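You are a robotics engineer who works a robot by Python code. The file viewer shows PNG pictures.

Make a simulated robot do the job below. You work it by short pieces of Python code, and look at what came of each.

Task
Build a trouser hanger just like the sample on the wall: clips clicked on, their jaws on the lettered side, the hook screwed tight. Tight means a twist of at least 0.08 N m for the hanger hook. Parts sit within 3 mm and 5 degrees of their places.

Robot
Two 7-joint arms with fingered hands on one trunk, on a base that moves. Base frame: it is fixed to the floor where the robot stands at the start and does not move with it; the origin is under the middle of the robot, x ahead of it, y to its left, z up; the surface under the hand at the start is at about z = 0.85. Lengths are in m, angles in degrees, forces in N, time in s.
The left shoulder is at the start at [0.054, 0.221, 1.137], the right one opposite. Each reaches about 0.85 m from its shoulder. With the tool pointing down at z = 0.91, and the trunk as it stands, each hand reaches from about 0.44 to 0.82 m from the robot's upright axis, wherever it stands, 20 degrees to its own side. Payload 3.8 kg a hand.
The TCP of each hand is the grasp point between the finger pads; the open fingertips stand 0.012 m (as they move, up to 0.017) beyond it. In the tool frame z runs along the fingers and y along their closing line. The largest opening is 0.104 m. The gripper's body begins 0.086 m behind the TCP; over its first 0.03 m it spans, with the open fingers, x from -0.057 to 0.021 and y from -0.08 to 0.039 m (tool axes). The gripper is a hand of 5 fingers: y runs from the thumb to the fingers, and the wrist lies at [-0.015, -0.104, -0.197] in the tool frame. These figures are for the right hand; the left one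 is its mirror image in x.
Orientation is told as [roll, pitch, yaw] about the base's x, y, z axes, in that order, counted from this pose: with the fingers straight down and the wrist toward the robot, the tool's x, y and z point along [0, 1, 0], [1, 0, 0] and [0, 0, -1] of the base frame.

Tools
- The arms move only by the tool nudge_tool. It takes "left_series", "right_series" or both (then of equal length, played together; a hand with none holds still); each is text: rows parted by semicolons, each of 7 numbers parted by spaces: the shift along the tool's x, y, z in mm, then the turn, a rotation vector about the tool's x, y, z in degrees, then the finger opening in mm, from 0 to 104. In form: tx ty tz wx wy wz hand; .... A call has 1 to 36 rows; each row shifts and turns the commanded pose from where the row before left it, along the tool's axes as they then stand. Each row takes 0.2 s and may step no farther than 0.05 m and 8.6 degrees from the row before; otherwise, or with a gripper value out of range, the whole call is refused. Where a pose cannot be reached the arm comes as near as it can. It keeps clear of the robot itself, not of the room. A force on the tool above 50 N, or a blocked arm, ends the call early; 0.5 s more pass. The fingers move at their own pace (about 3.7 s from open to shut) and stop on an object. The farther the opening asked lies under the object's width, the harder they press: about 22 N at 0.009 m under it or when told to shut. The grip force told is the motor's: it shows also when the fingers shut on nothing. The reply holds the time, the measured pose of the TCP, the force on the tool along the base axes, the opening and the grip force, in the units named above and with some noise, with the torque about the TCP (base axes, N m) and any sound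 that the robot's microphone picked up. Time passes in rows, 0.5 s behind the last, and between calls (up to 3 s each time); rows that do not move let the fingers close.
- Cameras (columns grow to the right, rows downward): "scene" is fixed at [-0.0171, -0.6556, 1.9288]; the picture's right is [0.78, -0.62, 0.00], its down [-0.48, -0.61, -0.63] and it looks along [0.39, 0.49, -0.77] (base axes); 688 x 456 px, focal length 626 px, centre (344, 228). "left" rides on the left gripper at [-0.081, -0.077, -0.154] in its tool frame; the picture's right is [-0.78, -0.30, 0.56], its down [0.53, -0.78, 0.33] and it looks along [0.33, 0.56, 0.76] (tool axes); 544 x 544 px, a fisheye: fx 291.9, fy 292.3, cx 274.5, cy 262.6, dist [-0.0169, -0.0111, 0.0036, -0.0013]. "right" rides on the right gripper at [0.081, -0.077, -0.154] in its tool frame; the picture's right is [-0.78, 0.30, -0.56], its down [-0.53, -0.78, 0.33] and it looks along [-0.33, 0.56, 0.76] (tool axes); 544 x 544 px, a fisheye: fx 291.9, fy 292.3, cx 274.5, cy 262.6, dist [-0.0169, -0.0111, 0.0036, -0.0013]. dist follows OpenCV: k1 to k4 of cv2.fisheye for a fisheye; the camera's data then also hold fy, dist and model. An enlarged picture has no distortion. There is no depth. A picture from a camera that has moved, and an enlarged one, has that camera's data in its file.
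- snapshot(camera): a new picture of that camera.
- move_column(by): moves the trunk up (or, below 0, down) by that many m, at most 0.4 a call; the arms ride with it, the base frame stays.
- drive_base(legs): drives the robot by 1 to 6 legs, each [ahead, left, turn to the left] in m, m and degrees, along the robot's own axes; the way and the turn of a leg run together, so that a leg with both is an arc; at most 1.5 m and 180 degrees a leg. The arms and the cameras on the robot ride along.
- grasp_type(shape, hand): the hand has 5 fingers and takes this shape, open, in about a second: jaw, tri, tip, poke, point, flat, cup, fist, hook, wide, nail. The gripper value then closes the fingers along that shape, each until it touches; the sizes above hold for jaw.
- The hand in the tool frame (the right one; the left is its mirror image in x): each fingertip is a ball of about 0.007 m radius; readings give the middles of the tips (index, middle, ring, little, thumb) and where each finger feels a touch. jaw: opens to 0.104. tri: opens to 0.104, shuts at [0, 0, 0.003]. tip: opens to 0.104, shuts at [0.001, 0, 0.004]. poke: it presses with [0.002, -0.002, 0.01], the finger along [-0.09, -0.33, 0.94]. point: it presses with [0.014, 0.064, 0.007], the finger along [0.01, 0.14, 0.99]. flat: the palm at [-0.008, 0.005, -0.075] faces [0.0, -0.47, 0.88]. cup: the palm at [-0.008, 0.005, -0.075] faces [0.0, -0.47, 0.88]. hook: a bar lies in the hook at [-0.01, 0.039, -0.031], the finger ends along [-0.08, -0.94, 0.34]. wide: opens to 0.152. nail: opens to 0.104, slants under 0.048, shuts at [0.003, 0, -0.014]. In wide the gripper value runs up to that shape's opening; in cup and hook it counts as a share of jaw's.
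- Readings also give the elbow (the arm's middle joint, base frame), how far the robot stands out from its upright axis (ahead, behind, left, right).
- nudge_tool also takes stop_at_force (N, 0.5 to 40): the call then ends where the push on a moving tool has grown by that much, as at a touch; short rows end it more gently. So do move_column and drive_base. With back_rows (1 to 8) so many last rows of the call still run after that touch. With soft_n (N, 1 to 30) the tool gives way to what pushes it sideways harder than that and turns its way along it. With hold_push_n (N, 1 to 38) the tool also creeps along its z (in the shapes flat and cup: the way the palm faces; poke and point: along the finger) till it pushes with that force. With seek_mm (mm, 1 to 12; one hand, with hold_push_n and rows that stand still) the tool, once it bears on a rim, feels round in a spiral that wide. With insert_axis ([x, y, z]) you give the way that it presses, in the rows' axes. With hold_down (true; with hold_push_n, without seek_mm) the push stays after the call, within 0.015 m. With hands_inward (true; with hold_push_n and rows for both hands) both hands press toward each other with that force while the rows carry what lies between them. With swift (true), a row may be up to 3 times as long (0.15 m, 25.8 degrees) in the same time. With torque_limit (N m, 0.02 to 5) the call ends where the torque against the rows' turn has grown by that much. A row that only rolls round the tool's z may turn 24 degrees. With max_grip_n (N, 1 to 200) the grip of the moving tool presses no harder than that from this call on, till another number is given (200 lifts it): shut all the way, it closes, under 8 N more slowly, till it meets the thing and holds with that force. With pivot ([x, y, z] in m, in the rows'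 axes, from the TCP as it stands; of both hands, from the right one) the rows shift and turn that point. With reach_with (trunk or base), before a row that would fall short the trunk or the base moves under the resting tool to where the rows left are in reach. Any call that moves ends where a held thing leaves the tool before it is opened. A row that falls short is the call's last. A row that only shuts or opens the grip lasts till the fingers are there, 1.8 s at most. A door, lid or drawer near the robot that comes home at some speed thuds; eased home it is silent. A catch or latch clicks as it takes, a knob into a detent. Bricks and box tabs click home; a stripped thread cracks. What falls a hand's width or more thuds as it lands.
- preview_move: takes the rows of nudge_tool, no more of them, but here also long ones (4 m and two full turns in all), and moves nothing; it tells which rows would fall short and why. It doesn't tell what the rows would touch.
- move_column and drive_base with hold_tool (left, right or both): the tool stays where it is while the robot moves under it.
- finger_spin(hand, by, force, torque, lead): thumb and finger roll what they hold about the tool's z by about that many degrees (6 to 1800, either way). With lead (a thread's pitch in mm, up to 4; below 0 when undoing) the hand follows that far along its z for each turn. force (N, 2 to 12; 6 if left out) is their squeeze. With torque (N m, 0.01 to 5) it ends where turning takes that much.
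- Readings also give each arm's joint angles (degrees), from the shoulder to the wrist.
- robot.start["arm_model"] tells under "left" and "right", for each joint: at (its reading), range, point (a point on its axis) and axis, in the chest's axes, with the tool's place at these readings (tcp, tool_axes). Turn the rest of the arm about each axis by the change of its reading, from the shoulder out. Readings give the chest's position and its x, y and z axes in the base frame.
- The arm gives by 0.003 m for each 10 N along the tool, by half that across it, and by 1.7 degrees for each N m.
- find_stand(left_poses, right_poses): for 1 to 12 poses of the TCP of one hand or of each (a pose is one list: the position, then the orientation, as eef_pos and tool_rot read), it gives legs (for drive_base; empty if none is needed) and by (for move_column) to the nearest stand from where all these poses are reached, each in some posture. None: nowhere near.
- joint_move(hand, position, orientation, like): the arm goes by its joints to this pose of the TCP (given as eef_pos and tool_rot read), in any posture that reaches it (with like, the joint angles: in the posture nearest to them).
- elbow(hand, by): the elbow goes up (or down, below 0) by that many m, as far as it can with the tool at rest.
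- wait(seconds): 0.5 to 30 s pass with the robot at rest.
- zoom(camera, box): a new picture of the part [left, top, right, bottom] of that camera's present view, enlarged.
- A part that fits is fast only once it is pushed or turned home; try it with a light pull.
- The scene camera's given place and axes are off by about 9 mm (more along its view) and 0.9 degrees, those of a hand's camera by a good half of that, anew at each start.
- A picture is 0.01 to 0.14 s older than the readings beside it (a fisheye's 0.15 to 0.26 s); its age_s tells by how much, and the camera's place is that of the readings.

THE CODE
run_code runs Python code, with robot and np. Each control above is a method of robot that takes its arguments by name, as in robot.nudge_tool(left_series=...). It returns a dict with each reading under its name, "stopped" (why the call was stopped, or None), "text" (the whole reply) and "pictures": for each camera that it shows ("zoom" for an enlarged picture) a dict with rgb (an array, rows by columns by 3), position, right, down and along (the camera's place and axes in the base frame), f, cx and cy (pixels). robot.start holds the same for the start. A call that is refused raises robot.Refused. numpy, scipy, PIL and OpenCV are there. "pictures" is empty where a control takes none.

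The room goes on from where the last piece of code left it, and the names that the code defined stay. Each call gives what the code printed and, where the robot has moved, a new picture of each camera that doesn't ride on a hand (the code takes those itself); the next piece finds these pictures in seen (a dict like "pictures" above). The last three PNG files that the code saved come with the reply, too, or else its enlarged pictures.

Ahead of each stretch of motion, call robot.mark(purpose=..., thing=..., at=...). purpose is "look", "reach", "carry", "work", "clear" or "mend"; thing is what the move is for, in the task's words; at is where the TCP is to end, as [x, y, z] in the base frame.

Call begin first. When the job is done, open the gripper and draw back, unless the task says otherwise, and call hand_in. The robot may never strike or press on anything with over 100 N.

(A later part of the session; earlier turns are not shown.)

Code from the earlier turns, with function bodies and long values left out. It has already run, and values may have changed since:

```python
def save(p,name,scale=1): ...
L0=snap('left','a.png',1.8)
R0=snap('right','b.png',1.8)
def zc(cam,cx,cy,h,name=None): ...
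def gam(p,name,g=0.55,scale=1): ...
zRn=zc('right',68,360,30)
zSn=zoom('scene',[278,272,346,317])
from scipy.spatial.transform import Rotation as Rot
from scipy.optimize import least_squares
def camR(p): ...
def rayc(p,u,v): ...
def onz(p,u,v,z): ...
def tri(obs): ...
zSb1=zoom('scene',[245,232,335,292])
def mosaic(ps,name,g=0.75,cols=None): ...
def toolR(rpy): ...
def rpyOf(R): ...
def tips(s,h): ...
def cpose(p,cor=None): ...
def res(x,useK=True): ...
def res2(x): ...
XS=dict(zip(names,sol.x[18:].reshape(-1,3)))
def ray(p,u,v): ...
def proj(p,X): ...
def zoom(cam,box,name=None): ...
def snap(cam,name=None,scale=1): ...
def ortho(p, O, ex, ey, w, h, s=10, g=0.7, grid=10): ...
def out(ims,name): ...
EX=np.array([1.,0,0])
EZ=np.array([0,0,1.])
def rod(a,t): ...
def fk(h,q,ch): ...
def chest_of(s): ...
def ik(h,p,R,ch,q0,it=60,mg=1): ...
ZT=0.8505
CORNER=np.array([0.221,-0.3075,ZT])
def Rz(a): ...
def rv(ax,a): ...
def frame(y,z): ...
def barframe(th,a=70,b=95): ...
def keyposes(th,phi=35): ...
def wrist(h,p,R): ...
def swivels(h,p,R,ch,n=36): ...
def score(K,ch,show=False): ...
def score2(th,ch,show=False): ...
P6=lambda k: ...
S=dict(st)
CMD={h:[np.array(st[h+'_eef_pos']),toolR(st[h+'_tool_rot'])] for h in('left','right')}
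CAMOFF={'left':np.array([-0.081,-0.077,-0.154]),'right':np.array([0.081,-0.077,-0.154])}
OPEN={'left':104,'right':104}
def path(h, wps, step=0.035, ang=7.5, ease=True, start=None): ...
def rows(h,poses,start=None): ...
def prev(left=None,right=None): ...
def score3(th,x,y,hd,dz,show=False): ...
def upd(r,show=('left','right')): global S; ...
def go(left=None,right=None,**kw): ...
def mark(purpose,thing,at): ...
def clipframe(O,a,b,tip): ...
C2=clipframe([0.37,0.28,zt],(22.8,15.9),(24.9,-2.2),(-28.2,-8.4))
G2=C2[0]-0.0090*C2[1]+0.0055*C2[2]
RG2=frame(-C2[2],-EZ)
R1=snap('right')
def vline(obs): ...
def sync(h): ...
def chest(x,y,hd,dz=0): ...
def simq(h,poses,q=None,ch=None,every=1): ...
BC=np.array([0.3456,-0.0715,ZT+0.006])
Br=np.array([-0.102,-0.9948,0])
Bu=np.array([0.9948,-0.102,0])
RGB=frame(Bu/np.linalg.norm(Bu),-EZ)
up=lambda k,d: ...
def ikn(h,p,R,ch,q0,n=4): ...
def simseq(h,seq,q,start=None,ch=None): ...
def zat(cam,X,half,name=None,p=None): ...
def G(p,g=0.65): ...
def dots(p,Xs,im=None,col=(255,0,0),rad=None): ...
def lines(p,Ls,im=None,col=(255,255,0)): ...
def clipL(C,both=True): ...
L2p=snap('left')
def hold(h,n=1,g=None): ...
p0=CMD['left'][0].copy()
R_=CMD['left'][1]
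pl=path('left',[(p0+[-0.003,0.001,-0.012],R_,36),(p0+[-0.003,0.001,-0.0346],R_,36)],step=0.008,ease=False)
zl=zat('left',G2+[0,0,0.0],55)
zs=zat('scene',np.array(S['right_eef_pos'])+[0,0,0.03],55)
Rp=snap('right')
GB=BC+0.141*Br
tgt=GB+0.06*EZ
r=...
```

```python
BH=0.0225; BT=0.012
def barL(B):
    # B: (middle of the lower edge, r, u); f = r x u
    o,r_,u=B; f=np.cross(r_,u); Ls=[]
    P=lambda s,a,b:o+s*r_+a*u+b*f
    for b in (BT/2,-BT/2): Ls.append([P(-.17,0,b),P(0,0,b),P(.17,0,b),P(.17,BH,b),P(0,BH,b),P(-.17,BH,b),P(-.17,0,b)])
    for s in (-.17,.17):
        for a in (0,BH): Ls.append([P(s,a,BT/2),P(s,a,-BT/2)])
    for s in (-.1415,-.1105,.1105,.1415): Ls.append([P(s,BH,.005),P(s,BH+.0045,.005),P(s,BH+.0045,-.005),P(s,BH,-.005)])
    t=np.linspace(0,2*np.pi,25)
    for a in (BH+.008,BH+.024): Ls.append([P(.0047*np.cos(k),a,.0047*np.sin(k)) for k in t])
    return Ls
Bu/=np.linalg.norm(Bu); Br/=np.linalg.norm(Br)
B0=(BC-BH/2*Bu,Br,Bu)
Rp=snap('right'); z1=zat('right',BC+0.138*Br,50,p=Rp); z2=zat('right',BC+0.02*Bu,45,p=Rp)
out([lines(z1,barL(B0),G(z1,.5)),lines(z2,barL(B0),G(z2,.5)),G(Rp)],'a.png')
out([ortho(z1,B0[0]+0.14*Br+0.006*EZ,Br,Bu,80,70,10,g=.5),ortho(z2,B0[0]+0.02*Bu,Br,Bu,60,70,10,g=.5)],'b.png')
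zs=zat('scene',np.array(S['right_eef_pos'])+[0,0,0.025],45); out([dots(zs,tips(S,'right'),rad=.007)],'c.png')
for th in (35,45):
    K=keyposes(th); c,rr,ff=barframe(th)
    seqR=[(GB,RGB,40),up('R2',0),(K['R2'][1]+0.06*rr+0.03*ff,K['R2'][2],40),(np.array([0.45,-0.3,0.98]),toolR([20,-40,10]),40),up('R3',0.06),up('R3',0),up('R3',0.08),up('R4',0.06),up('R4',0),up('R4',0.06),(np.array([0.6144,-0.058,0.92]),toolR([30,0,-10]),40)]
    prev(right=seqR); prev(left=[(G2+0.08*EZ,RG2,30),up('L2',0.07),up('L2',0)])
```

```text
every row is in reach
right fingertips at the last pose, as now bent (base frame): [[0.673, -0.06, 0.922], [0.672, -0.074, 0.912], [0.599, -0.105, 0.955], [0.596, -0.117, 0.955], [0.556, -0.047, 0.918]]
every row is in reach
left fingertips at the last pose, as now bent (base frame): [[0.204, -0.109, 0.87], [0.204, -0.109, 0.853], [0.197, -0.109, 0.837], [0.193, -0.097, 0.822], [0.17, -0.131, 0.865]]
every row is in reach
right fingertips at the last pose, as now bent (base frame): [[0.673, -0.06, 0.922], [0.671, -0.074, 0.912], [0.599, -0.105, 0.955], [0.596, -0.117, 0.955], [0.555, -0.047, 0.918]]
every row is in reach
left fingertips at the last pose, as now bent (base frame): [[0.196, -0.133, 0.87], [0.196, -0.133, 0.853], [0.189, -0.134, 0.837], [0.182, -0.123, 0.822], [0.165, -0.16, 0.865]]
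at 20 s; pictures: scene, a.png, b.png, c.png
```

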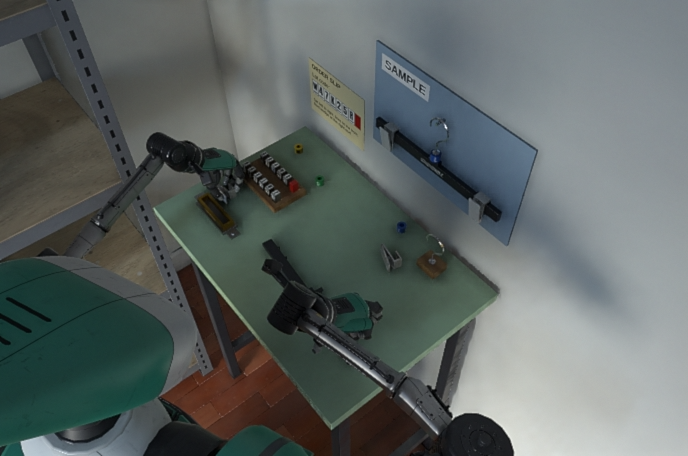

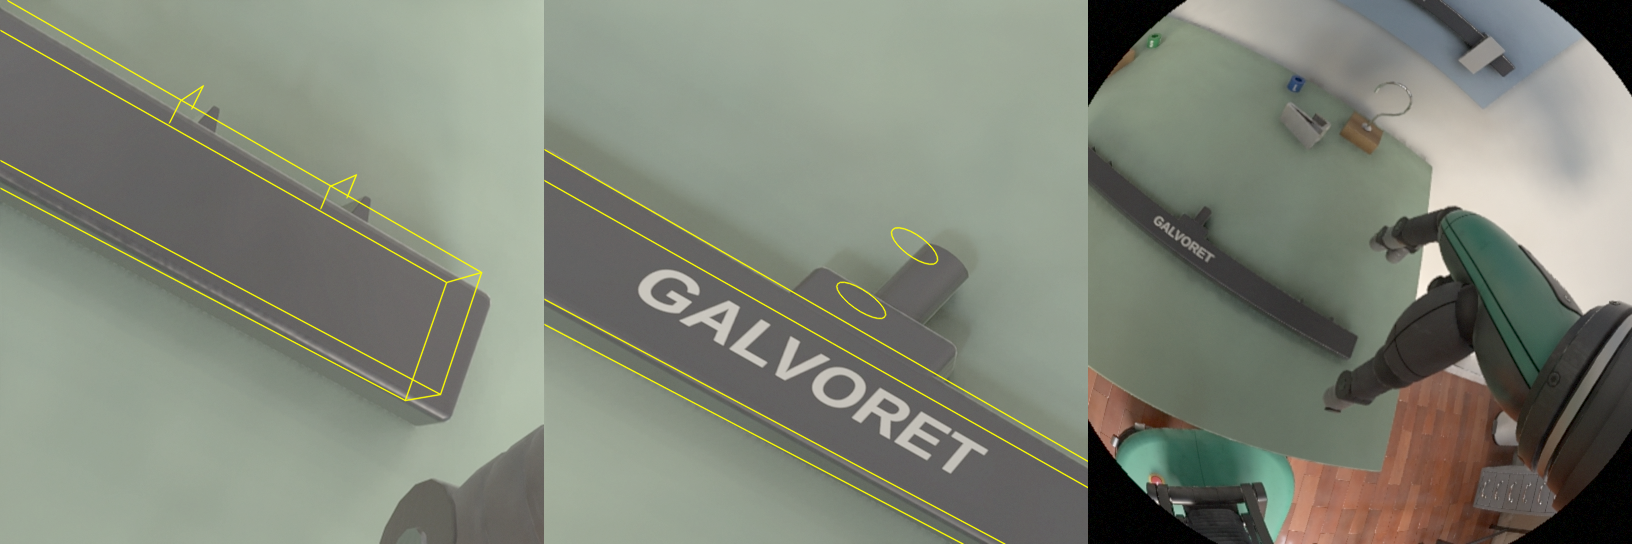

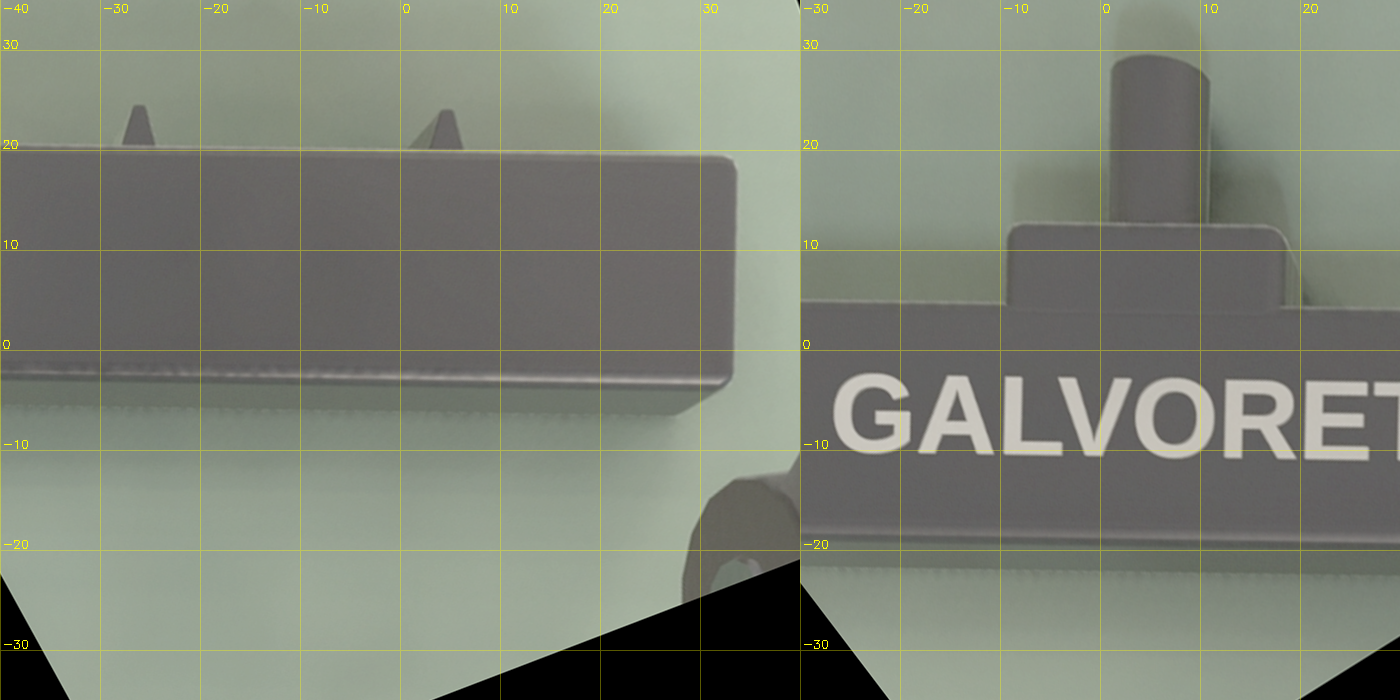

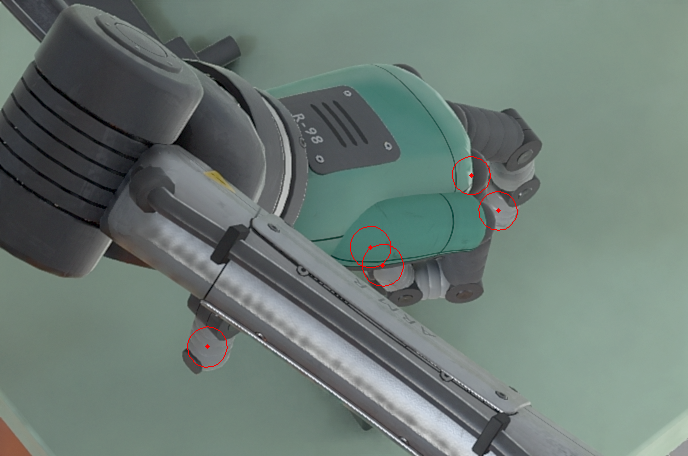

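```python
def tcp_from_cam(p):
    h=p['cam']; Rc=np.array([[-0.7762,-0.2967,0.5564],[0.5347,-0.7774,0.3314],[0.3341,0.5548,0.7620]]).T if h=='left' else np.array([[-0.7762,0.2967,-0.5564],[-0.5347,-0.7774,0.3314],[-0.3341,0.5548,0.7620]]).T
    R=camR(p)@np.linalg.inv(Rc); U,_,Vt=np.linalg.svd(R); R=U@Vt
    return p['position']-R@CAMOFF[h],R
for p in (R0,R1,Rp,L0,L2p):
    t,R=tcp_from_cam(p); print(p['cam'],t,rpyOf(R))
print(S['right_eef_pos'],fk('right',S['right_joint angles'],chest_of(S))[0])
T=tips(S,'right')
z3=zat('right',XS['collar'],30,p=Rp); z4=zat('right',XS['blue']+[-0.04,-0.025,0],35,p=Rp); z5=zat('right',CORNER,30,p=Rp)
z6=zat('right',(T[0]+T[1])/2,30,p=Rp); z7=zat('right',T[4],30,p=Rp); z8=zat('right',XS['rBL']+[0,-.013,.028],35,p=Rp)
Xall=np.array(list(XS.values())+[CORNER])
out([dots(z_,Xall) for z_ in (z3,z4,z5)],'a.png'); out([dots(z6,T,rad=.007),dots(z7,T,rad=.008),dots(z8,Xall)],'b.png')
```

```text
right [ 0.4552 -0.199   1.1005] [-0.0276 -0.0454  0.0442]
right [ 0.4537 -0.1994  1.1396] [ 0.0494 -0.0802 -0.071 ]
right [ 0.3321 -0.2124  0.9226] [-0.0257 -0.0143 -5.9479]
left [0.5281 0.1346 1.0479] [-0.0269  0.0444  0.0452]
left [0.3761 0.2632 0.9063] [ 0.2532 -0.0924  6.6153]
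[0.3312, -0.212, 0.9227] [ 0.3311 -0.2108  0.9242]
at 20 s; pictures: a.png, b.png
```

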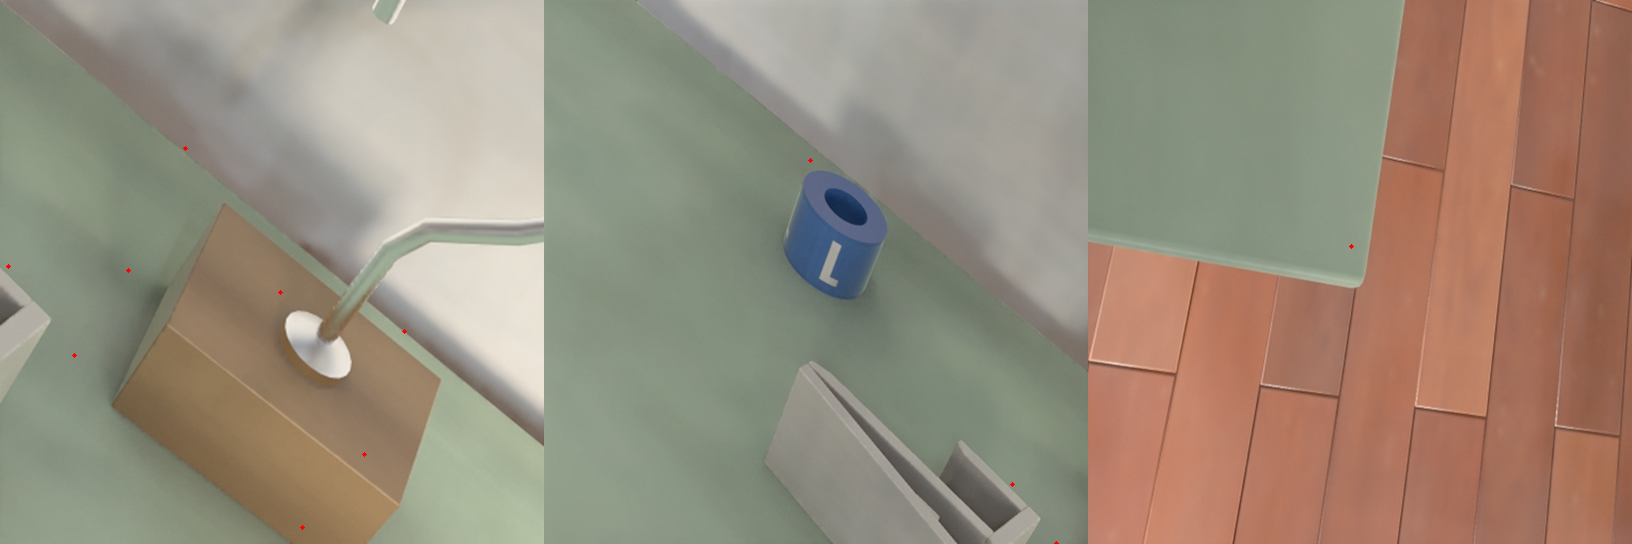

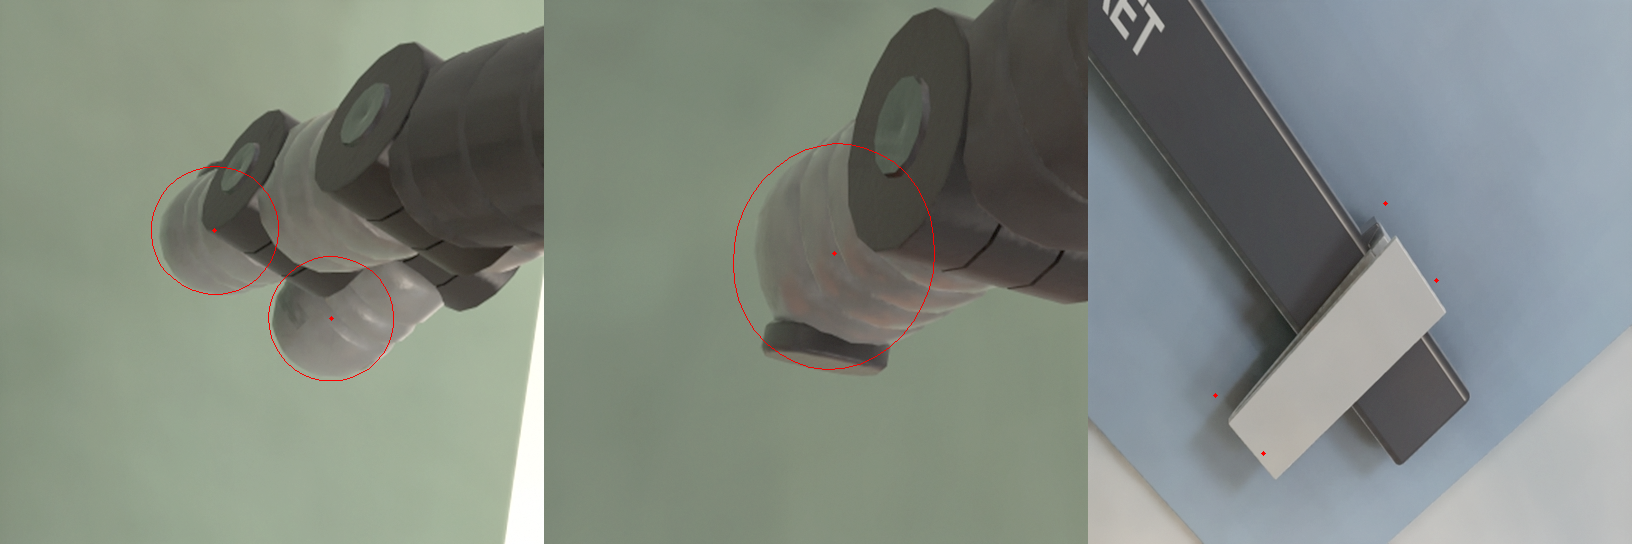

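```python
def localize(obs,show=True):
    # gives (t,Rc,piv): true = piv+t+Rc@(read-piv)
    piv,_=tcp_from_cam(obs[0][0]); rs=[(ray(p,u,v),X) for p,u,v,X in obs]
    def f(x):
        Rc=Rot.from_rotvec(x[3:]).as_matrix()
        return np.concatenate([np.cross(Rc@d,X-(piv+x[:3]+Rc@(o-piv))) for (o,d),X in rs])*1000
    s=least_squares(f,np.zeros(6),x_scale=0.003)
    if show: print('true-read at TCP mm',s.x[:3]*1000,'deg',np.degrees(s.x[3:]),'res',np.linalg.norm(s.fun.reshape(-1,3),axis=1).round(1))
    return s.x[:3],Rot.from_rotvec(s.x[3:]).as_matrix(),piv
E=localize([(z3,318,343,XS['collar']),(z3,168,324,XS['bA']),(z3,224,203,XS['bB']),(z3,441,380,XS['bC']),(z3,399,503,XS['bD']),(z3,112,406,XS['bAb']),
 (z4,846-544,207,XS['blue']),(z4,1039-544,518,XS['cc']),(z5,1364-1088,286,CORNER),(z8,1396-1088,237,XS['rTL']),(z8,1446-1088,312,XS['rTR']),(z8,1229-1088,423,XS['rBL']),(z8,1276-1088,479,XS['rBR']),
 (z1,490,297,XS['barR1']),(z1,449,419,XS['barR2'])])
```

```text
true-read at TCP mm [1.9595 4.0448 0.4782] deg [ 0.7548 -0.272   1.1878] res [0.1 0.3 0.3 0.2 0.2 0.4 0.2 0.2 0.1 0.3 0.2 0.4 0.2 0.4 0.1]
at 20 s; pictures: none, as the robot has not moved
```

```python
def toread(E,p,R):
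    t,Rc,piv=E; return piv+Rc.T@(np.array(p)-t-piv),Rc.T@R
def totrue(E,p,R):
    t,Rc,piv=E; return piv+t+Rc@(np.array(p)-piv),Rc@R
pg,Rg=toread(E,GB,RGB)
pr=path('right',[(pg+0.008*EZ,Rg,33)],step=0.006)
r=go(right=pr)
r=go(right=path('right',[(pg-0.004*EZ,Rg,33)],step=0.0015,ease=False),stop_at_force=2)
print(S['right_fingertips'])
if r['stopped']: sync('right')
Rp=snap('right'); z1=zat('right',np.array(S['right_eef_pos']),60,p=Rp); out([dots(z1,tips(S,'right'),G(z1,.5),rad=.007),G(Rp)],'a.png'); print(tcp_from_cam(Rp)[0])
```

```text
t 22.7 stopped: None {'left_touch': [[-0.0056, 0.0159, 0.0042], [0.0096, 0.0163, 0.0024], None, None, [-0.0011, -0.0148, 0.0029]], "right joints allow a turn about the tool's z of": [60.0, -270.0], 'stops so far': 3}
  right [ 0.3285 -0.2147  0.8706] [-0.9, 0.0, -7.3] off cmd mm [-0.4  1.8  0. ] deg [-0.1 -0.2 -0.3]
    F [0.1, -0.6, -0.3] M [0.02, 0.01, 0.04] gap 0.0315 grip 0.0 q [67.9, 43.2, -81.8, 125.6, 31.2, -104.7, 104.7]
t 24.9 stopped: stopped in row 9 (right hand): the force on the tool changed by as much as was asked; the commanded pose now lies on the row's line, as far along as the tool got {'left_touch': [[-0.006, 0.0155, 0.004], [0.0115, 0.0155, 0.0025], None, None, [-0.0011, -0.0155, 0.0031]], "right joints allow a turn about the tool's z of": [60.0, -270.0], 'stops so far': 3, 'stopped in row 9 (right hand)': "the force on the tool changed by as much as was asked; the commanded pose now lies on the row's line, as far along as the tool got"}
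  right [ 0.3288 -0.2171  0.8618] [-0.9, 0.0, -7.3] off cmd mm [-0.1 -0.6  3.2] deg [-0.1 -0.2 -0.3]
    F [-0.2, 0.5, -0.8] M [0.0, 0.01, 0.04] gap 0.0348 grip 0.0 q [67.1, 43.4, -82.4, 125.2, 30.1, -103.8, 104.9]
[[0.009, 0.0244, 0.0043], [-0.0097, 0.023, 0.0038], [-0.0245, -0.0068, -0.0546], [-0.0357, -0.0091, -0.061], [0.0004, -0.0242, 0.0026]]
[ 0.3302 -0.2159  0.8625]
at 25 s; pictures: scene, a.png
```

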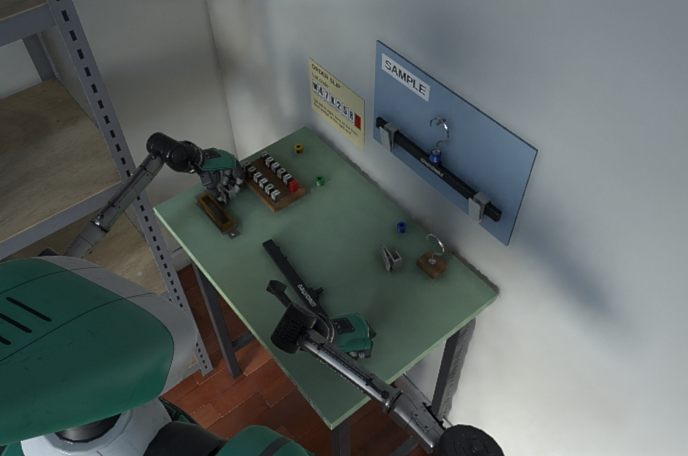

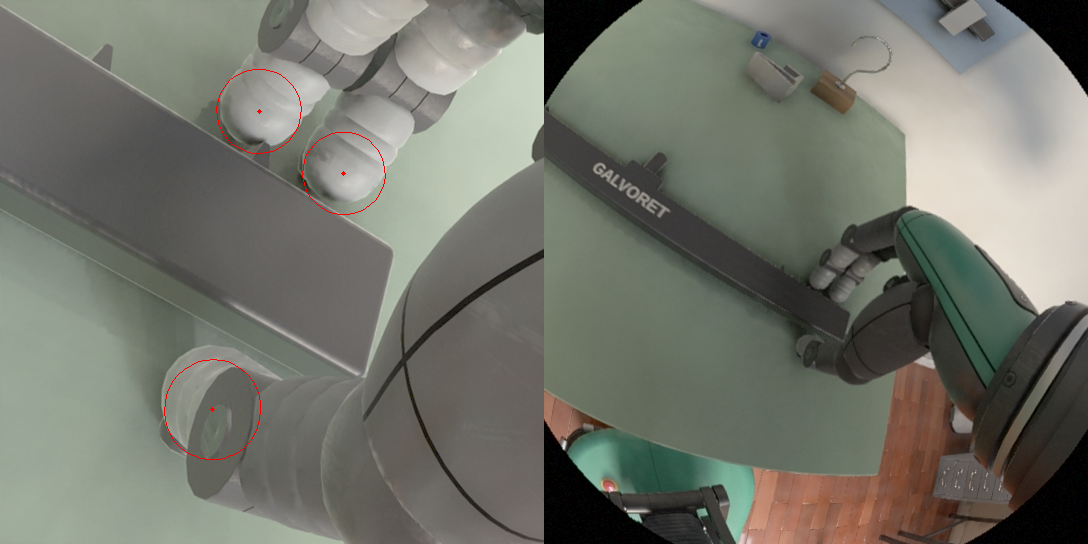

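```python
CMD['right']=[np.array([pg[0],pg[1],0.862]),Rg]
r=go(right=[(CMD['right'][0]+0.0003*EZ,Rg,9)]*4); print(S['right_fingertips'])
Rp=snap('right'); z1=zat('right',np.array(S['right_eef_pos']),60,p=Rp); out([dots(z1,tips(S,'right'),G(z1,.5),rad=.007),G(Rp)],'a.png')
TH=40; c,rr,ff=barframe(TH,82,98); print(c)
B1=(c,rr,EZ)
def BR(B): return np.array([B[1],B[2],np.cross(B[1],B[2])]).T
pt,Rt=totrue(E,*CMD['right'])
HB=(BR(B0).T@(pt-B0[0]),BR(B0).T@Rt); print(HB)
def ss(x): x=np.clip(x,0,1); return x*x*(3-2*x)
N=26; pr=[]; th0=-5.85
for k in range(1,N+1):
    t=k/N
    m=ss((t-0.08)/0.75); ro=ss((t-0.15)/0.85)*0.5+0.5*np.clip((t-0.15)/0.85,0,1)
    Rb=Rz((TH-th0)*m)@rv(Br,90*ro)@BR(B0)
    o=B0[0]*(1-m)+c*m; o[2]=ZT+0.006*np.cos(np.pi/2*ro)+0.02*ss(t/0.2)-0.008*ss((t-0.7)/0.3)
    p,R=o+Rb@HB[0],Rb@HB[1]
    pr.append((p-E[0],E[1].T@R,9))
    if k%3==0 or k==N: print(k,o.round(3),p.round(3),'cam',(p+R@CAMOFF['right']).round(3),'wrist',wrist('right',p,R).round(3))
prev(right=pr); print(rows('right',pr))
```

```text
t 26.6 stopped: None {'left_mean force': [-0.14, 0.01, -0.16], 'left_touch': [[-0.007, 0.0167, 0.0038], [0.0106, 0.0149, 0.0042], None, None, [-0.0022, -0.0154, 0.0026]], 'right_mean force': [-0.36, -0.1, 0.09], 'right_touch': [[0.006, 0.0137, 0.0038], [-0.0092, 0.0105, 0.0026], None, None, [-0.0001, -0.0124, 0.0021]], "right joints allow a turn about the tool's z of": [60.0, -270.0], 'stops so far': 3}
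  right [ 0.3287 -0.2169  0.862 ] [-0.9, 0.0, -7.3] off cmd mm [-0.2 -0.4 -0.3] deg [-0.1 -0.2 -0.3]
    F [-0.4, -0.2, -0.5] M [0.01, -0.02, 0.01] gap 0.0202 grip 21.7 q [67.1, 43.4, -82.5, 125.3, 30.1, -103.8, 104.9]
[[0.0078, 0.0179, 0.0035], [-0.0097, 0.0145, 0.0027], [-0.0245, -0.0068, -0.0634], [-0.0367, -0.0068, -0.0689], [0.0017, -0.0169, 0.0025]]
[ 0.2737 -0.2324  0.8505]
(array([0.141 , 0.0113, 0.0062]), array([[-1., -0., -0.],
       [ 0.,  1.,  0.],
       [-0., -0., -1.]]))
3 [ 0.334 -0.071  0.869] [ 0.332 -0.213  0.875] cam [ 0.263 -0.125  1.029] wrist [ 0.226 -0.218  1.072]
6 [ 0.328 -0.087  0.876] [ 0.336 -0.229  0.884] cam [ 0.246 -0.146  1.03 ] wrist [ 0.213 -0.241  1.07 ]
9 [ 0.317 -0.117  0.876] [ 0.344 -0.256  0.885] cam [ 0.217 -0.191  1.011] wrist [ 0.191 -0.291  1.045]
12 [ 0.303 -0.154  0.876] [ 0.352 -0.286  0.887] cam [ 0.191 -0.252  0.981] wrist [ 0.176 -0.358  1.005]
15 [ 0.29  -0.19   0.875] [ 0.359 -0.313  0.887] cam [ 0.176 -0.317  0.941] wrist [ 0.177 -0.426  0.952]
18 [ 0.279 -0.218  0.873] [ 0.362 -0.332  0.886] cam [ 0.175 -0.367  0.896] wrist [ 0.19  -0.475  0.893]
21 [ 0.274 -0.232  0.87 ] [ 0.362 -0.342  0.882] cam [ 0.18  -0.388  0.851] wrist [ 0.204 -0.494  0.836]
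24 [ 0.274 -0.232  0.864] [ 0.36  -0.344  0.876] cam [ 0.186 -0.385  0.813] wrist [ 0.212 -0.488  0.789]
26 [ 0.274 -0.232  0.862] [ 0.36  -0.344  0.874] cam [ 0.19  -0.381  0.797] wrist [ 0.218 -0.483  0.769]
every row is in reach
right fingertips at the last pose, as now bent (base frame): [[0.356, -0.339, 0.891], [0.366, -0.353, 0.888], [0.323, -0.408, 0.867], [0.327, -0.421, 0.867], [0.358, -0.347, 0.856]]
0.745 0.266 -1.882 -0.000 -0.000 -0.000 9.0; -0.064 -0.015 -4.665 0.000 0.000 0.000 9.0; -1.091 0.449 -5.677 -0.000 -0.000 -0.297 9.0; -3.296 1.437 -5.008 -0.206 0.002 -0.949 9.0; -5.213 2.018 -2.997 -2.357 0.037 -1.530 9.0; -6.827 2.512 -0.409 -2.854 0.142 -2.033 9.0; -8.172 2.720 -0.204 -3.302 0.304 -2.451 9.0; -9.208 2.654 -0.060 -3.699 0.519 -2.781 9.0; -9.929 2.337 0.064 -4.047 0.777 -3.015 9.0; -10.336 1.820 0.127 -4.344 1.062 -3.149 9.0; -10.437 1.169 0.095 -4.592 1.358 -3.182 9.0; -10.252 0.460 -0.046 -4.789 1.642 -3.114 9.0; -9.806 -0.230 -0.290 -4.937 1.894 -2.953 9.0; -9.138 -0.834 -0.612 -5.034 2.090 -2.709 9.0; -8.287 -1.302 -0.967 -5.082 2.212 -2.396 9.0; -7.300 -1.605 -1.303 -5.080 2.241 -2.032 9.0; -6.219 -1.740 -1.568 -5.027 2.164 -1.640 9.0; -5.079 -1.722 -1.713 -4.925 1.974 -1.242 9.0; -3.903 -1.788 -1.588 -4.773 1.665 -0.860 9.0; -2.695 -2.133 -1.164 -4.570 1.238 -0.517 9.0; -1.444 -2.306 -0.728 -4.318 0.698 -0.230 9.0; -0.234 -2.321 -0.308 -4.015 0.116 -0.029 9.0; -0.001 -2.273 -0.284 -3.663 -0.000 -0.000 9.0; -0.000 -2.029 -0.362 -3.260 -0.000 0.000 9.0; -0.001 -1.559 -0.414 -2.807 0.000 -0.000 9.0; -0.003 -0.866 -0.413 -2.304 -0.000 0.000 9.0
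at 27 s; pictures: scene, a.png
```

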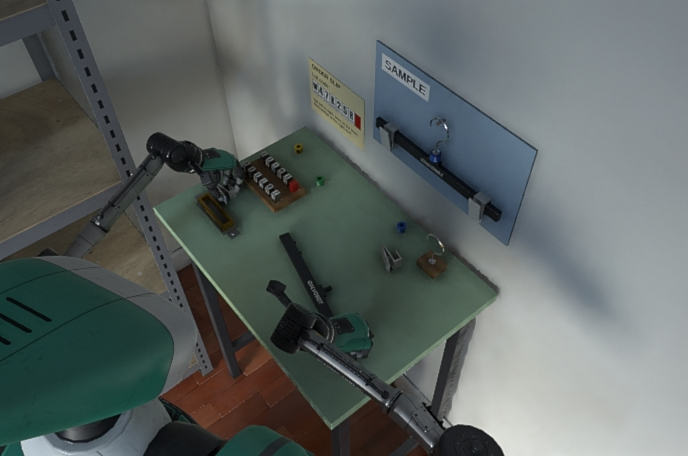

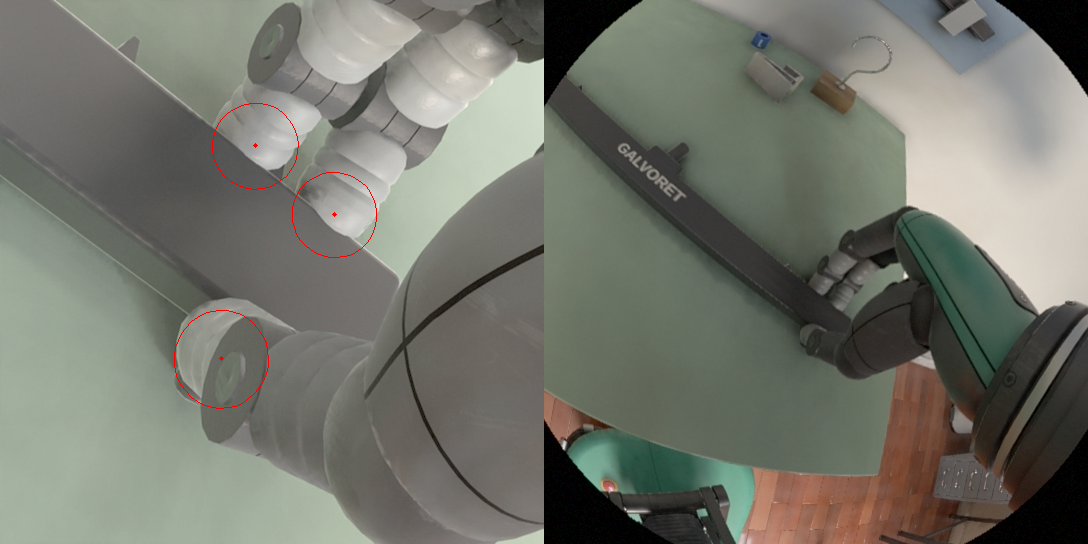

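```python
mark('carry','hanger bar',pr[-1][0])
pL=CMD['left'][0]
pl=[(pL+np.array([dx,dy,dz]),RG2,20) for dx,dy,dz in [(0,0,.004),(0,0,.013),(0,0,.026),(0,-.002,.04),(-.002,-.008,.052),(-.004,-.014,.058)]]
r=go(left=pl,right=pr[:6]); print(S['right_fingertips'])
Rp=snap('right'); pr_=np.array(S['right_eef_pos']); Rr=toolR(S['right_tool_rot'])
z1=zat('right',pr_,55,p=Rp); z2=zat('right',pr_+Rr@[0.14,0.025,0],45,p=Rp); out([G(z1,.5),G(z2,.5),G(Rp)],'a.png')
zs=zat('scene',pr_+Rr@[0.2,0.03,0],55); gam(zs,'b.png')
```

```text
t 28.2 stopped: None {'left_touch': [[-0.0074, 0.0161, 0.0038], [0.0102, 0.0148, 0.0042], None, None, [-0.0013, -0.0144, 0.0028]], 'right_touch': [[0.006, 0.0143, 0.0045], [-0.009, 0.0115, 0.0026], None, None, [-0.0006, -0.0126, 0.002]], "left joints allow a turn about the tool's z of": [60.0, -120.0], "right joints allow a turn about the tool's z of": [60.0, -270.0], 'stops so far': 3}
  left [0.3668 0.2502 0.9296] [0.4, 0.0, 6.8] off cmd mm [ 1.5 -1.3  0.2] deg [0.4 0.  0.1]
    F [-0.3, 0.4, -0.6] M [0.01, -0.02, 0.03] gap 0.0262 grip 15.1 q [51.2, 34.4, -21.1, 79.0, 45.5, -76.1, -4.4]
  right [ 0.3347 -0.2327  0.8817] [-0.5, -5.2, -2.5] off cmd mm [ 0.6 -0.1 -1.5] deg [ 0.3 -0.  -0.3]
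    F [-0.1, 0.1, -0.1] M [-0.06, -0.02, -0.01] gap 0.0196 grip 21.8 q [68.2, 48.6, -83.4, 131.4, 25.4, -102.3, 101.4]
[[0.0077, 0.0165, 0.003], [-0.0097, 0.0145, 0.0027], [-0.0249, -0.0038, -0.0669], [-0.0368, -0.0049, -0.0715], [-0.0001, -0.0167, 0.0021]]
at 28 s; pictures: scene, a.png, b.png
```

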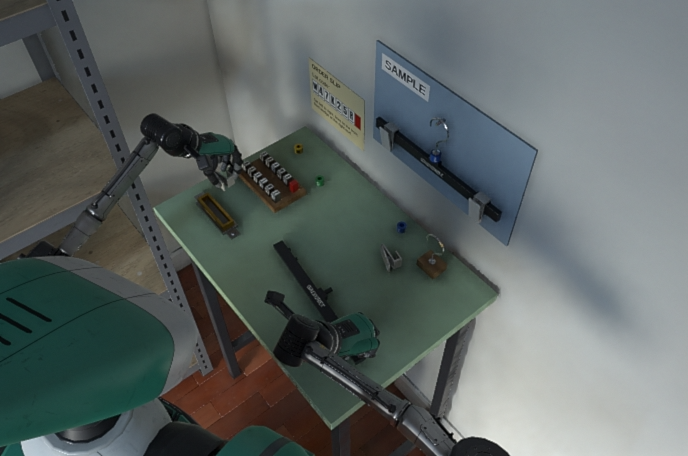

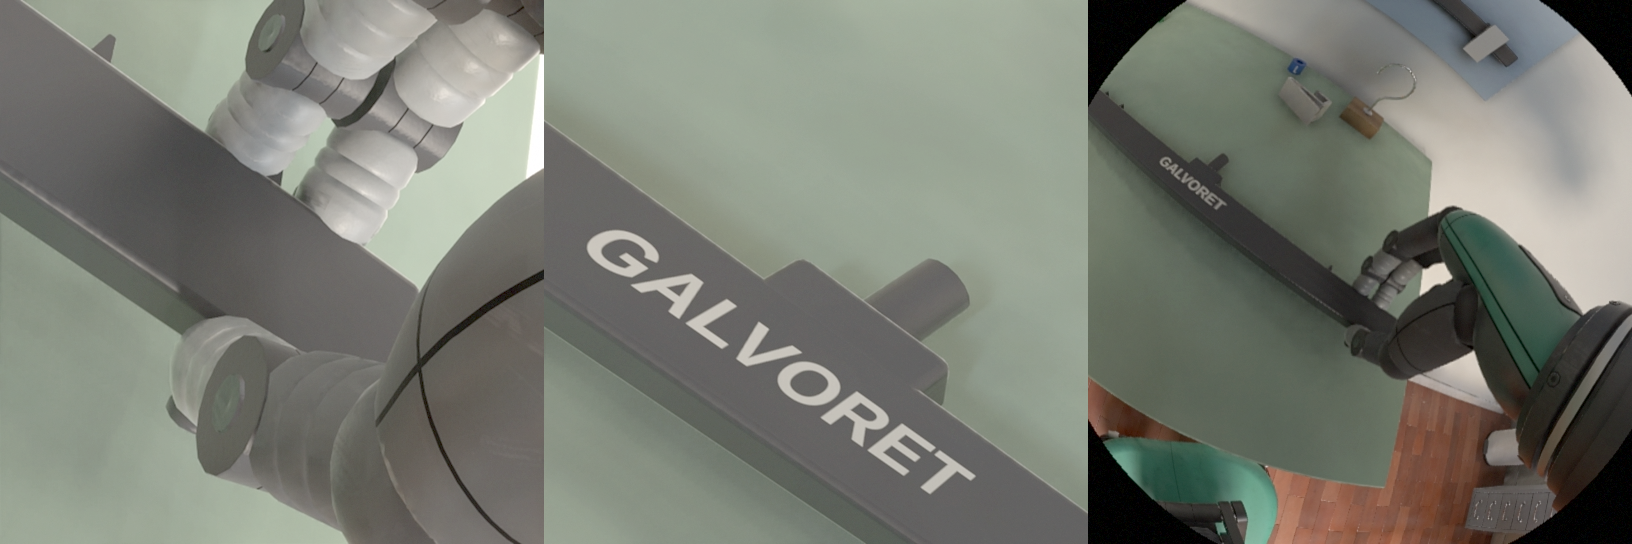

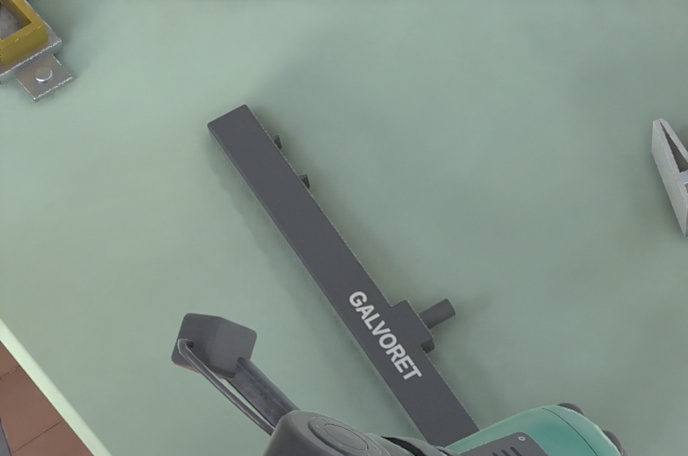

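```python
BH=0.023
B0=(BC-BH/2*Bu,Br,Bu)
tob=lambda B,X:BR(B).T@(X-B[0])
LT={k:tob(B0,onz(zRn,u,v,ZT+0.012)) for k,(u,v) in dict(Ttr=(397,338),Tbr=(362,367),Abl=(156,269),bossL=(283,195),bossR=(391,244)).items()}
print(LT)
off=(LT['bossL'][0]+LT['bossR'][0])/2
for k in LT: LT[k][0]-=off
def corrected(p,E):
    q=dict(p); t,Rc,piv=E; q['position']=piv+t+Rc@(p['position']-piv)
    q['right'],q['down'],q['along']=(Rc@camR(p)).T; return q
def fitpose(obs,o0,R0_,lin=(),prior=None,show=True):
    # obs: (picture,u,v,model point); lin: (picture,u,v,model point,model direction)
    rs=[(ray(p,u,v),np.array(X,float)) for p,u,v,X in obs]; ls=[(ray(p,u,v),np.array(X,float),np.array(D,float)) for p,u,v,X,D in lin]
    def f(x):
        R=Rot.from_rotvec(x[3:]).as_matrix()@R0_; o=o0+x[:3]; e=[]
        for (c_,d),X in rs: e+=list(np.cross(d,o+R@X-c_))
        for (c_,d),X,D in ls:
            n=np.cross(d,R@D); e.append(n@(o+R@X-c_)/np.linalg.norm(n))
        if prior: e+=list(prior(o,R))
        return np.array(e)*1000
    s=least_squares(f,np.zeros(6),x_scale=0.003); n=3*len(rs)
    if show: print('res',np.linalg.norm(s.fun[:n].reshape(-1,3),axis=1).round(1),s.fun[n:].round(1))
    return o0+s.x[:3],Rot.from_rotvec(s.x[3:]).as_matrix()@R0_
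mm=lambda *a:np.array(a,float)/1000
c1,c2=corrected(z1,E),corrected(z2,E)
o,R=fitpose([(c2,431,479,LT['Ttr']),(c2,384,497,LT['Tbr']),(c2,69,288,LT['Abl']),(c2,257,259,LT['bossL']),(c2,405,364,LT['bossR']),(c1,111,35,mm(110.2,27.2,5)),
 (zs,207,124,mm(-169.5,0,6)),(zs,246,104,mm(-169.5,23,6)),(zs,422,377,LT['Ttr'])],B0[0],BR(B0),
 lin=[(c1,45,2,mm(0,23,5.5),EX),(c1,415,288,mm(0,23,5.5),EX),(c1,2,213,mm(0,0,-5.5),EX),(c1,178,336,mm(0,0,-5.5),EX),(c2,2,325,mm(0,0,-5.5),EX)])
print(o,R,'far end',o+R@mm(-169.5,11,0))
pt,Rt=totrue(E,*CMD['right']); print('in hand',R.T@(pt-o),np.degrees(Rot.from_matrix(Rt.T@R@HB[1]).as_rotvec()))
```

```text
{'Ttr': array([0.0295, 0.0152, 0.006 ]), 'Tbr': array([0.0277, 0.0073, 0.006 ]), 'Abl': array([-0.0222,  0.0075,  0.006 ]), 'bossL': array([-0.0136,  0.0306,  0.006 ]), 'bossR': array([0.0133, 0.0315, 0.006 ])}
res [0.8 1.3 3.4 1.5 0.8 0.4 0.7 1.5 5.2] [ 1.6 -1.4  0.  -0.6  1.3]
[ 0.3463 -0.0828  0.8626] [[-0.1407  0.9828 -0.1193]
 [-0.9862 -0.1285  0.1047]
 [ 0.0875  0.1324  0.9873]] far end [0.381  0.083  0.8493]
in hand [0.1464 0.0119 0.0065] [-1.9051 -5.7873  6.46  ]
at 28 s; pictures: none, as the robot has not moved
```

```python
def barL(B):
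    o,r_,u=B; f=np.cross(r_,u); Ls=[]; H=0.1695
    P=lambda s,a,b:o+s*r_+a*u+b*f
    for b in (BT/2,-BT/2): Ls.append([P(s,0,b) for s in np.linspace(-H,H,9)]+[P(s,BH,b) for s in np.linspace(H,-H,9)]+[P(-H,0,b)])
    for s in (-H,H):
        for a in (0,BH): Ls.append([P(s,a,BT/2),P(s,a,-BT/2)])
    for s in (-.1412,-.1102,.1102,.1412): Ls.append([P(s,BH,.005),P(s,BH+.0042,.005),P(s,BH+.0042,-.005),P(s,BH,-.005)])
    t=np.linspace(0,2*np.pi,25)
    for a in (BH+.008,BH+.024): Ls.append([P(.0047*np.cos(k),a,.0047*np.sin(k)) for k in t])
    return Ls
o2,R2=fitpose([(c2,431,479,LT['Ttr']),(c2,384,497,LT['Tbr']),(c2,69,288,LT['Abl']),(c2,257,259,LT['bossL']),(c2,405,364,LT['bossR']),(c1,111,35,mm(110.2,27.2,5))],B0[0],BR(B0),
 lin=[(c1,45,2,mm(0,23,5.5),EX),(c1,415,288,mm(0,23,5.5),EX),(c1,2,213,mm(0,0,-5.5),EX),(c1,178,336,mm(0,0,-5.5),EX),(c2,2,325,mm(0,0,-5.5),EX)])
print(o2,R2,o2+R2@mm(-169.5,11,0))
B=(o2,R2[:,0],R2[:,1]); LP=np.array([o2+R2@v for v in LT.values()])
out([dots(p,LP,lines(p,barL(B),G(p,.5))) for p in(c1,c2,zs)],'a.png')
out([dots(p,np.array([B0[0]+BR(B0)@v for v in LT.values()]),lines(p,barL(B0),G(p,.5))) for p in(zRn,zSn,zSb1)],'b.png')
```

```text
res [0.6 0.1 1.4 0.5 0.5 0.4] [ 1.7 -0.7  0.1 -0.5  0.8]
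[ 0.3442 -0.0825  0.8678] [[-0.1213  0.9909 -0.0579]
 [-0.9916 -0.1183  0.0524]
 [ 0.0451  0.0637  0.9969]] [0.3756 0.0843 0.8609]
at 28 s; pictures: a.png, b.png
```

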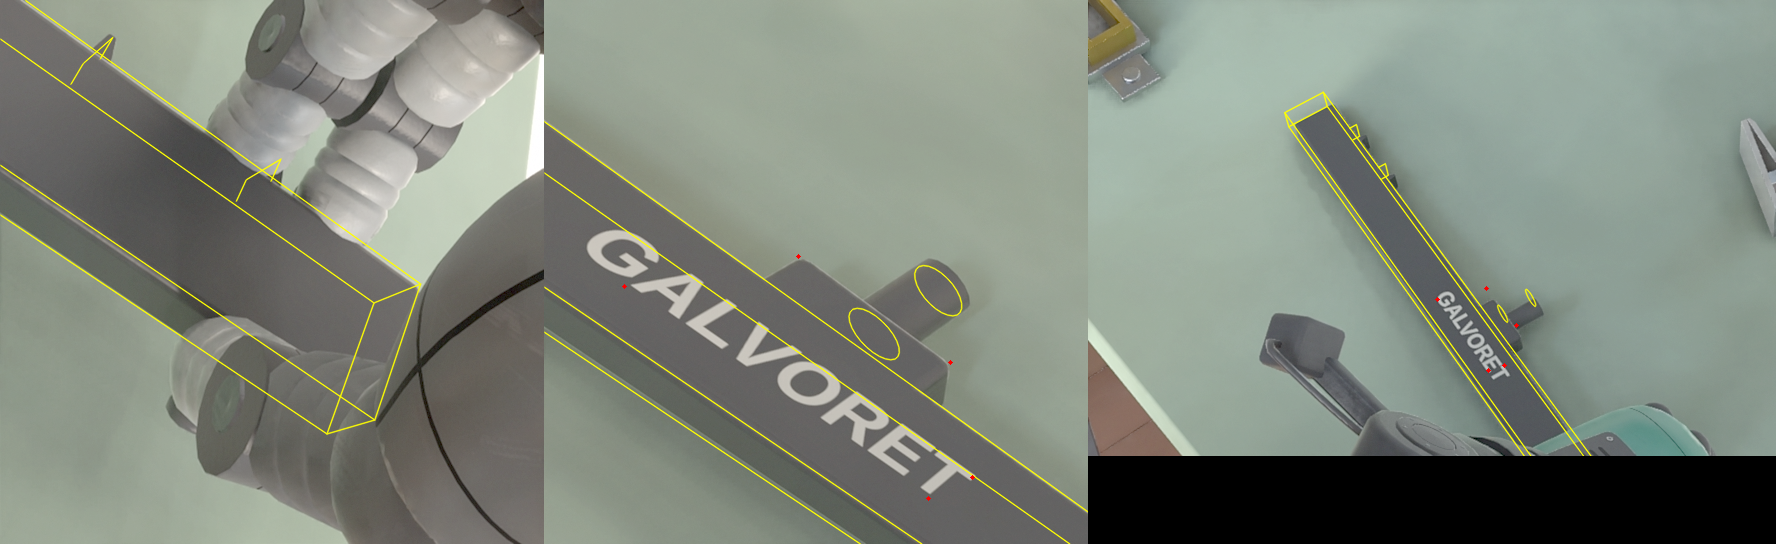

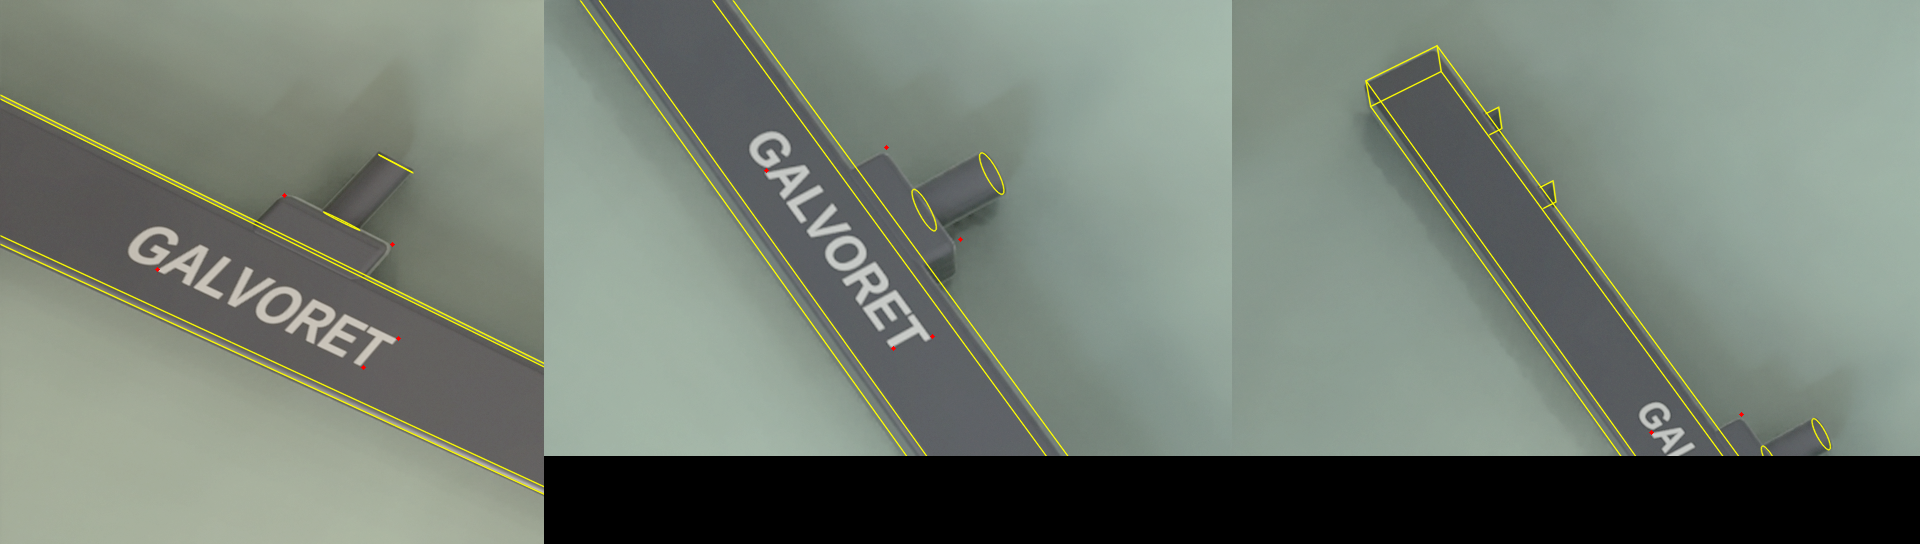

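```python
t6=6/26; m0=ss((t6-0.08)/0.75); ro0=ss((t6-0.15)/0.85)*0.5+0.5*(t6-0.15)/0.85
N=21; pr=[]
for k in range(1,N+1):
    t=k/N
    m=m0+(1-m0)*ss(t/0.7); ro=ro0+(1-ro0)*(0.75*ss((t-0.15)/0.85)+0.25*t)
    Rb=Rz((TH+3-th0)*m)@rv(Br,90*ro)@BR(B0)
    pgo=(B0[0]+0.141*Br)*(1-m)+(c+0.141*rr)*m; o=pgo-0.141*Rb[:,0]
    o[2]=ZT+0.006*np.cos(np.pi/2*ro)+0.02-0.012*ss((t-0.55)/0.45)
    p,R=o+Rb@HB[0],Rb@HB[1]
    pr.append((p-E[0],E[1].T@R,9))
    if k%3==0 or k==N: print(k,round(90*ro),p.round(3),'thumb',(p+R@mm(0,-17,2)).round(3),'cam',(p+R@CAMOFF['right']).round(3))
RL2=frame(-ff,rr); PL2=c-0.135*rr+0.017*EZ+0.006*ff
pl=path('left',[(PL2+[0.025,0.09,0.08],RL2,20)],step=0.02,ang=5.2); print(len(pl))
pr+= [pr[-1]]*2
r=go(left=pl,right=pr); print(S['right_fingertips'],S['left_elbow'],S['right_elbow'])
Rp=snap('right'); Lp=snap('left'); zs=zat('scene',c,70); out([G(Lp),G(Rp),G(zs)],'a.png')
```

```text
3 8 [ 0.339 -0.236  0.884] thumb [ 0.322 -0.237  0.88 ] cam [ 0.235 -0.162  1.025]
6 16 [ 0.348 -0.264  0.885] thumb [ 0.333 -0.268  0.879] cam [ 0.215 -0.216  1.013]
9 30 [ 0.357 -0.298  0.887] thumb [ 0.345 -0.305  0.876] cam [ 0.191 -0.296  0.98 ]
12 49 [ 0.363 -0.328  0.887] thumb [ 0.355 -0.335  0.873] cam [ 0.183 -0.371  0.93 ]
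15 67 [ 0.363 -0.341  0.882] thumb [ 0.36  -0.345  0.866] cam [ 0.182 -0.399  0.87 ]
18 82 [ 0.361 -0.344  0.874] thumb [ 0.361 -0.344  0.857] cam [ 0.186 -0.396  0.819]
21 90 [ 0.36  -0.345  0.87 ] thumb [ 0.361 -0.343  0.853] cam [ 0.192 -0.39   0.793]
20
t 33.0 stopped: None {'left_mean force': [-0.02, -0.09, -0.09], 'left_touch': [[-0.0076, 0.016, 0.0041], [0.0098, 0.015, 0.0032], None, None, [-0.0022, -0.0145, 0.0028]], 'right_mean force': [0.54, -0.1, -0.43], 'right_touch': [[0.0068, 0.0136, 0.0038], [-0.0105, 0.0112, 0.0031], None, None, [-0.0014, -0.0122, 0.0019]], "left joints allow a turn about the tool's z of": [0.0, 0.0], "right joints allow a turn about the tool's z of": [20.0, -140.0], 'stops so far': 3}
  left [ 0.2102 -0.0438  0.9469] [-90.0, -0.2, 40.3] off cmd mm [ 2.9 -0.9 -0.6] deg [ 0.1 -0.2  0.3]
    F [0.0, 0.0, -0.4] M [0.02, -0.03, 0.02] gap 0.0259 grip 14.4 q [-30.0, 12.7, -0.4, 133.0, 88.8, -27.1, 12.3]
  right [ 0.3569 -0.3487  0.8677] [-17.9, -89.1, 59.6] off cmd mm [-0.9  0.  -1.6] deg [-0.   0.2 -0.1]
    F [-0.4, -0.4, -0.1] M [-0.08, -0.07, 0.02] gap 0.0191 grip 22.0 q [44.0, 64.9, -107.8, 96.3, -105.4, -99.4, 156.5]
[[0.0084, 0.0168, 0.0044], [-0.0099, 0.0163, 0.003], [-0.0249, -0.0038, -0.0669], [-0.0368, -0.0049, -0.0715], [-0.0007, -0.0175, 0.0023]] [-0.3198, -0.0442, 0.9262] [0.1892, -0.6558, 1.0525]
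at 33 s; pictures: scene, a.png
```

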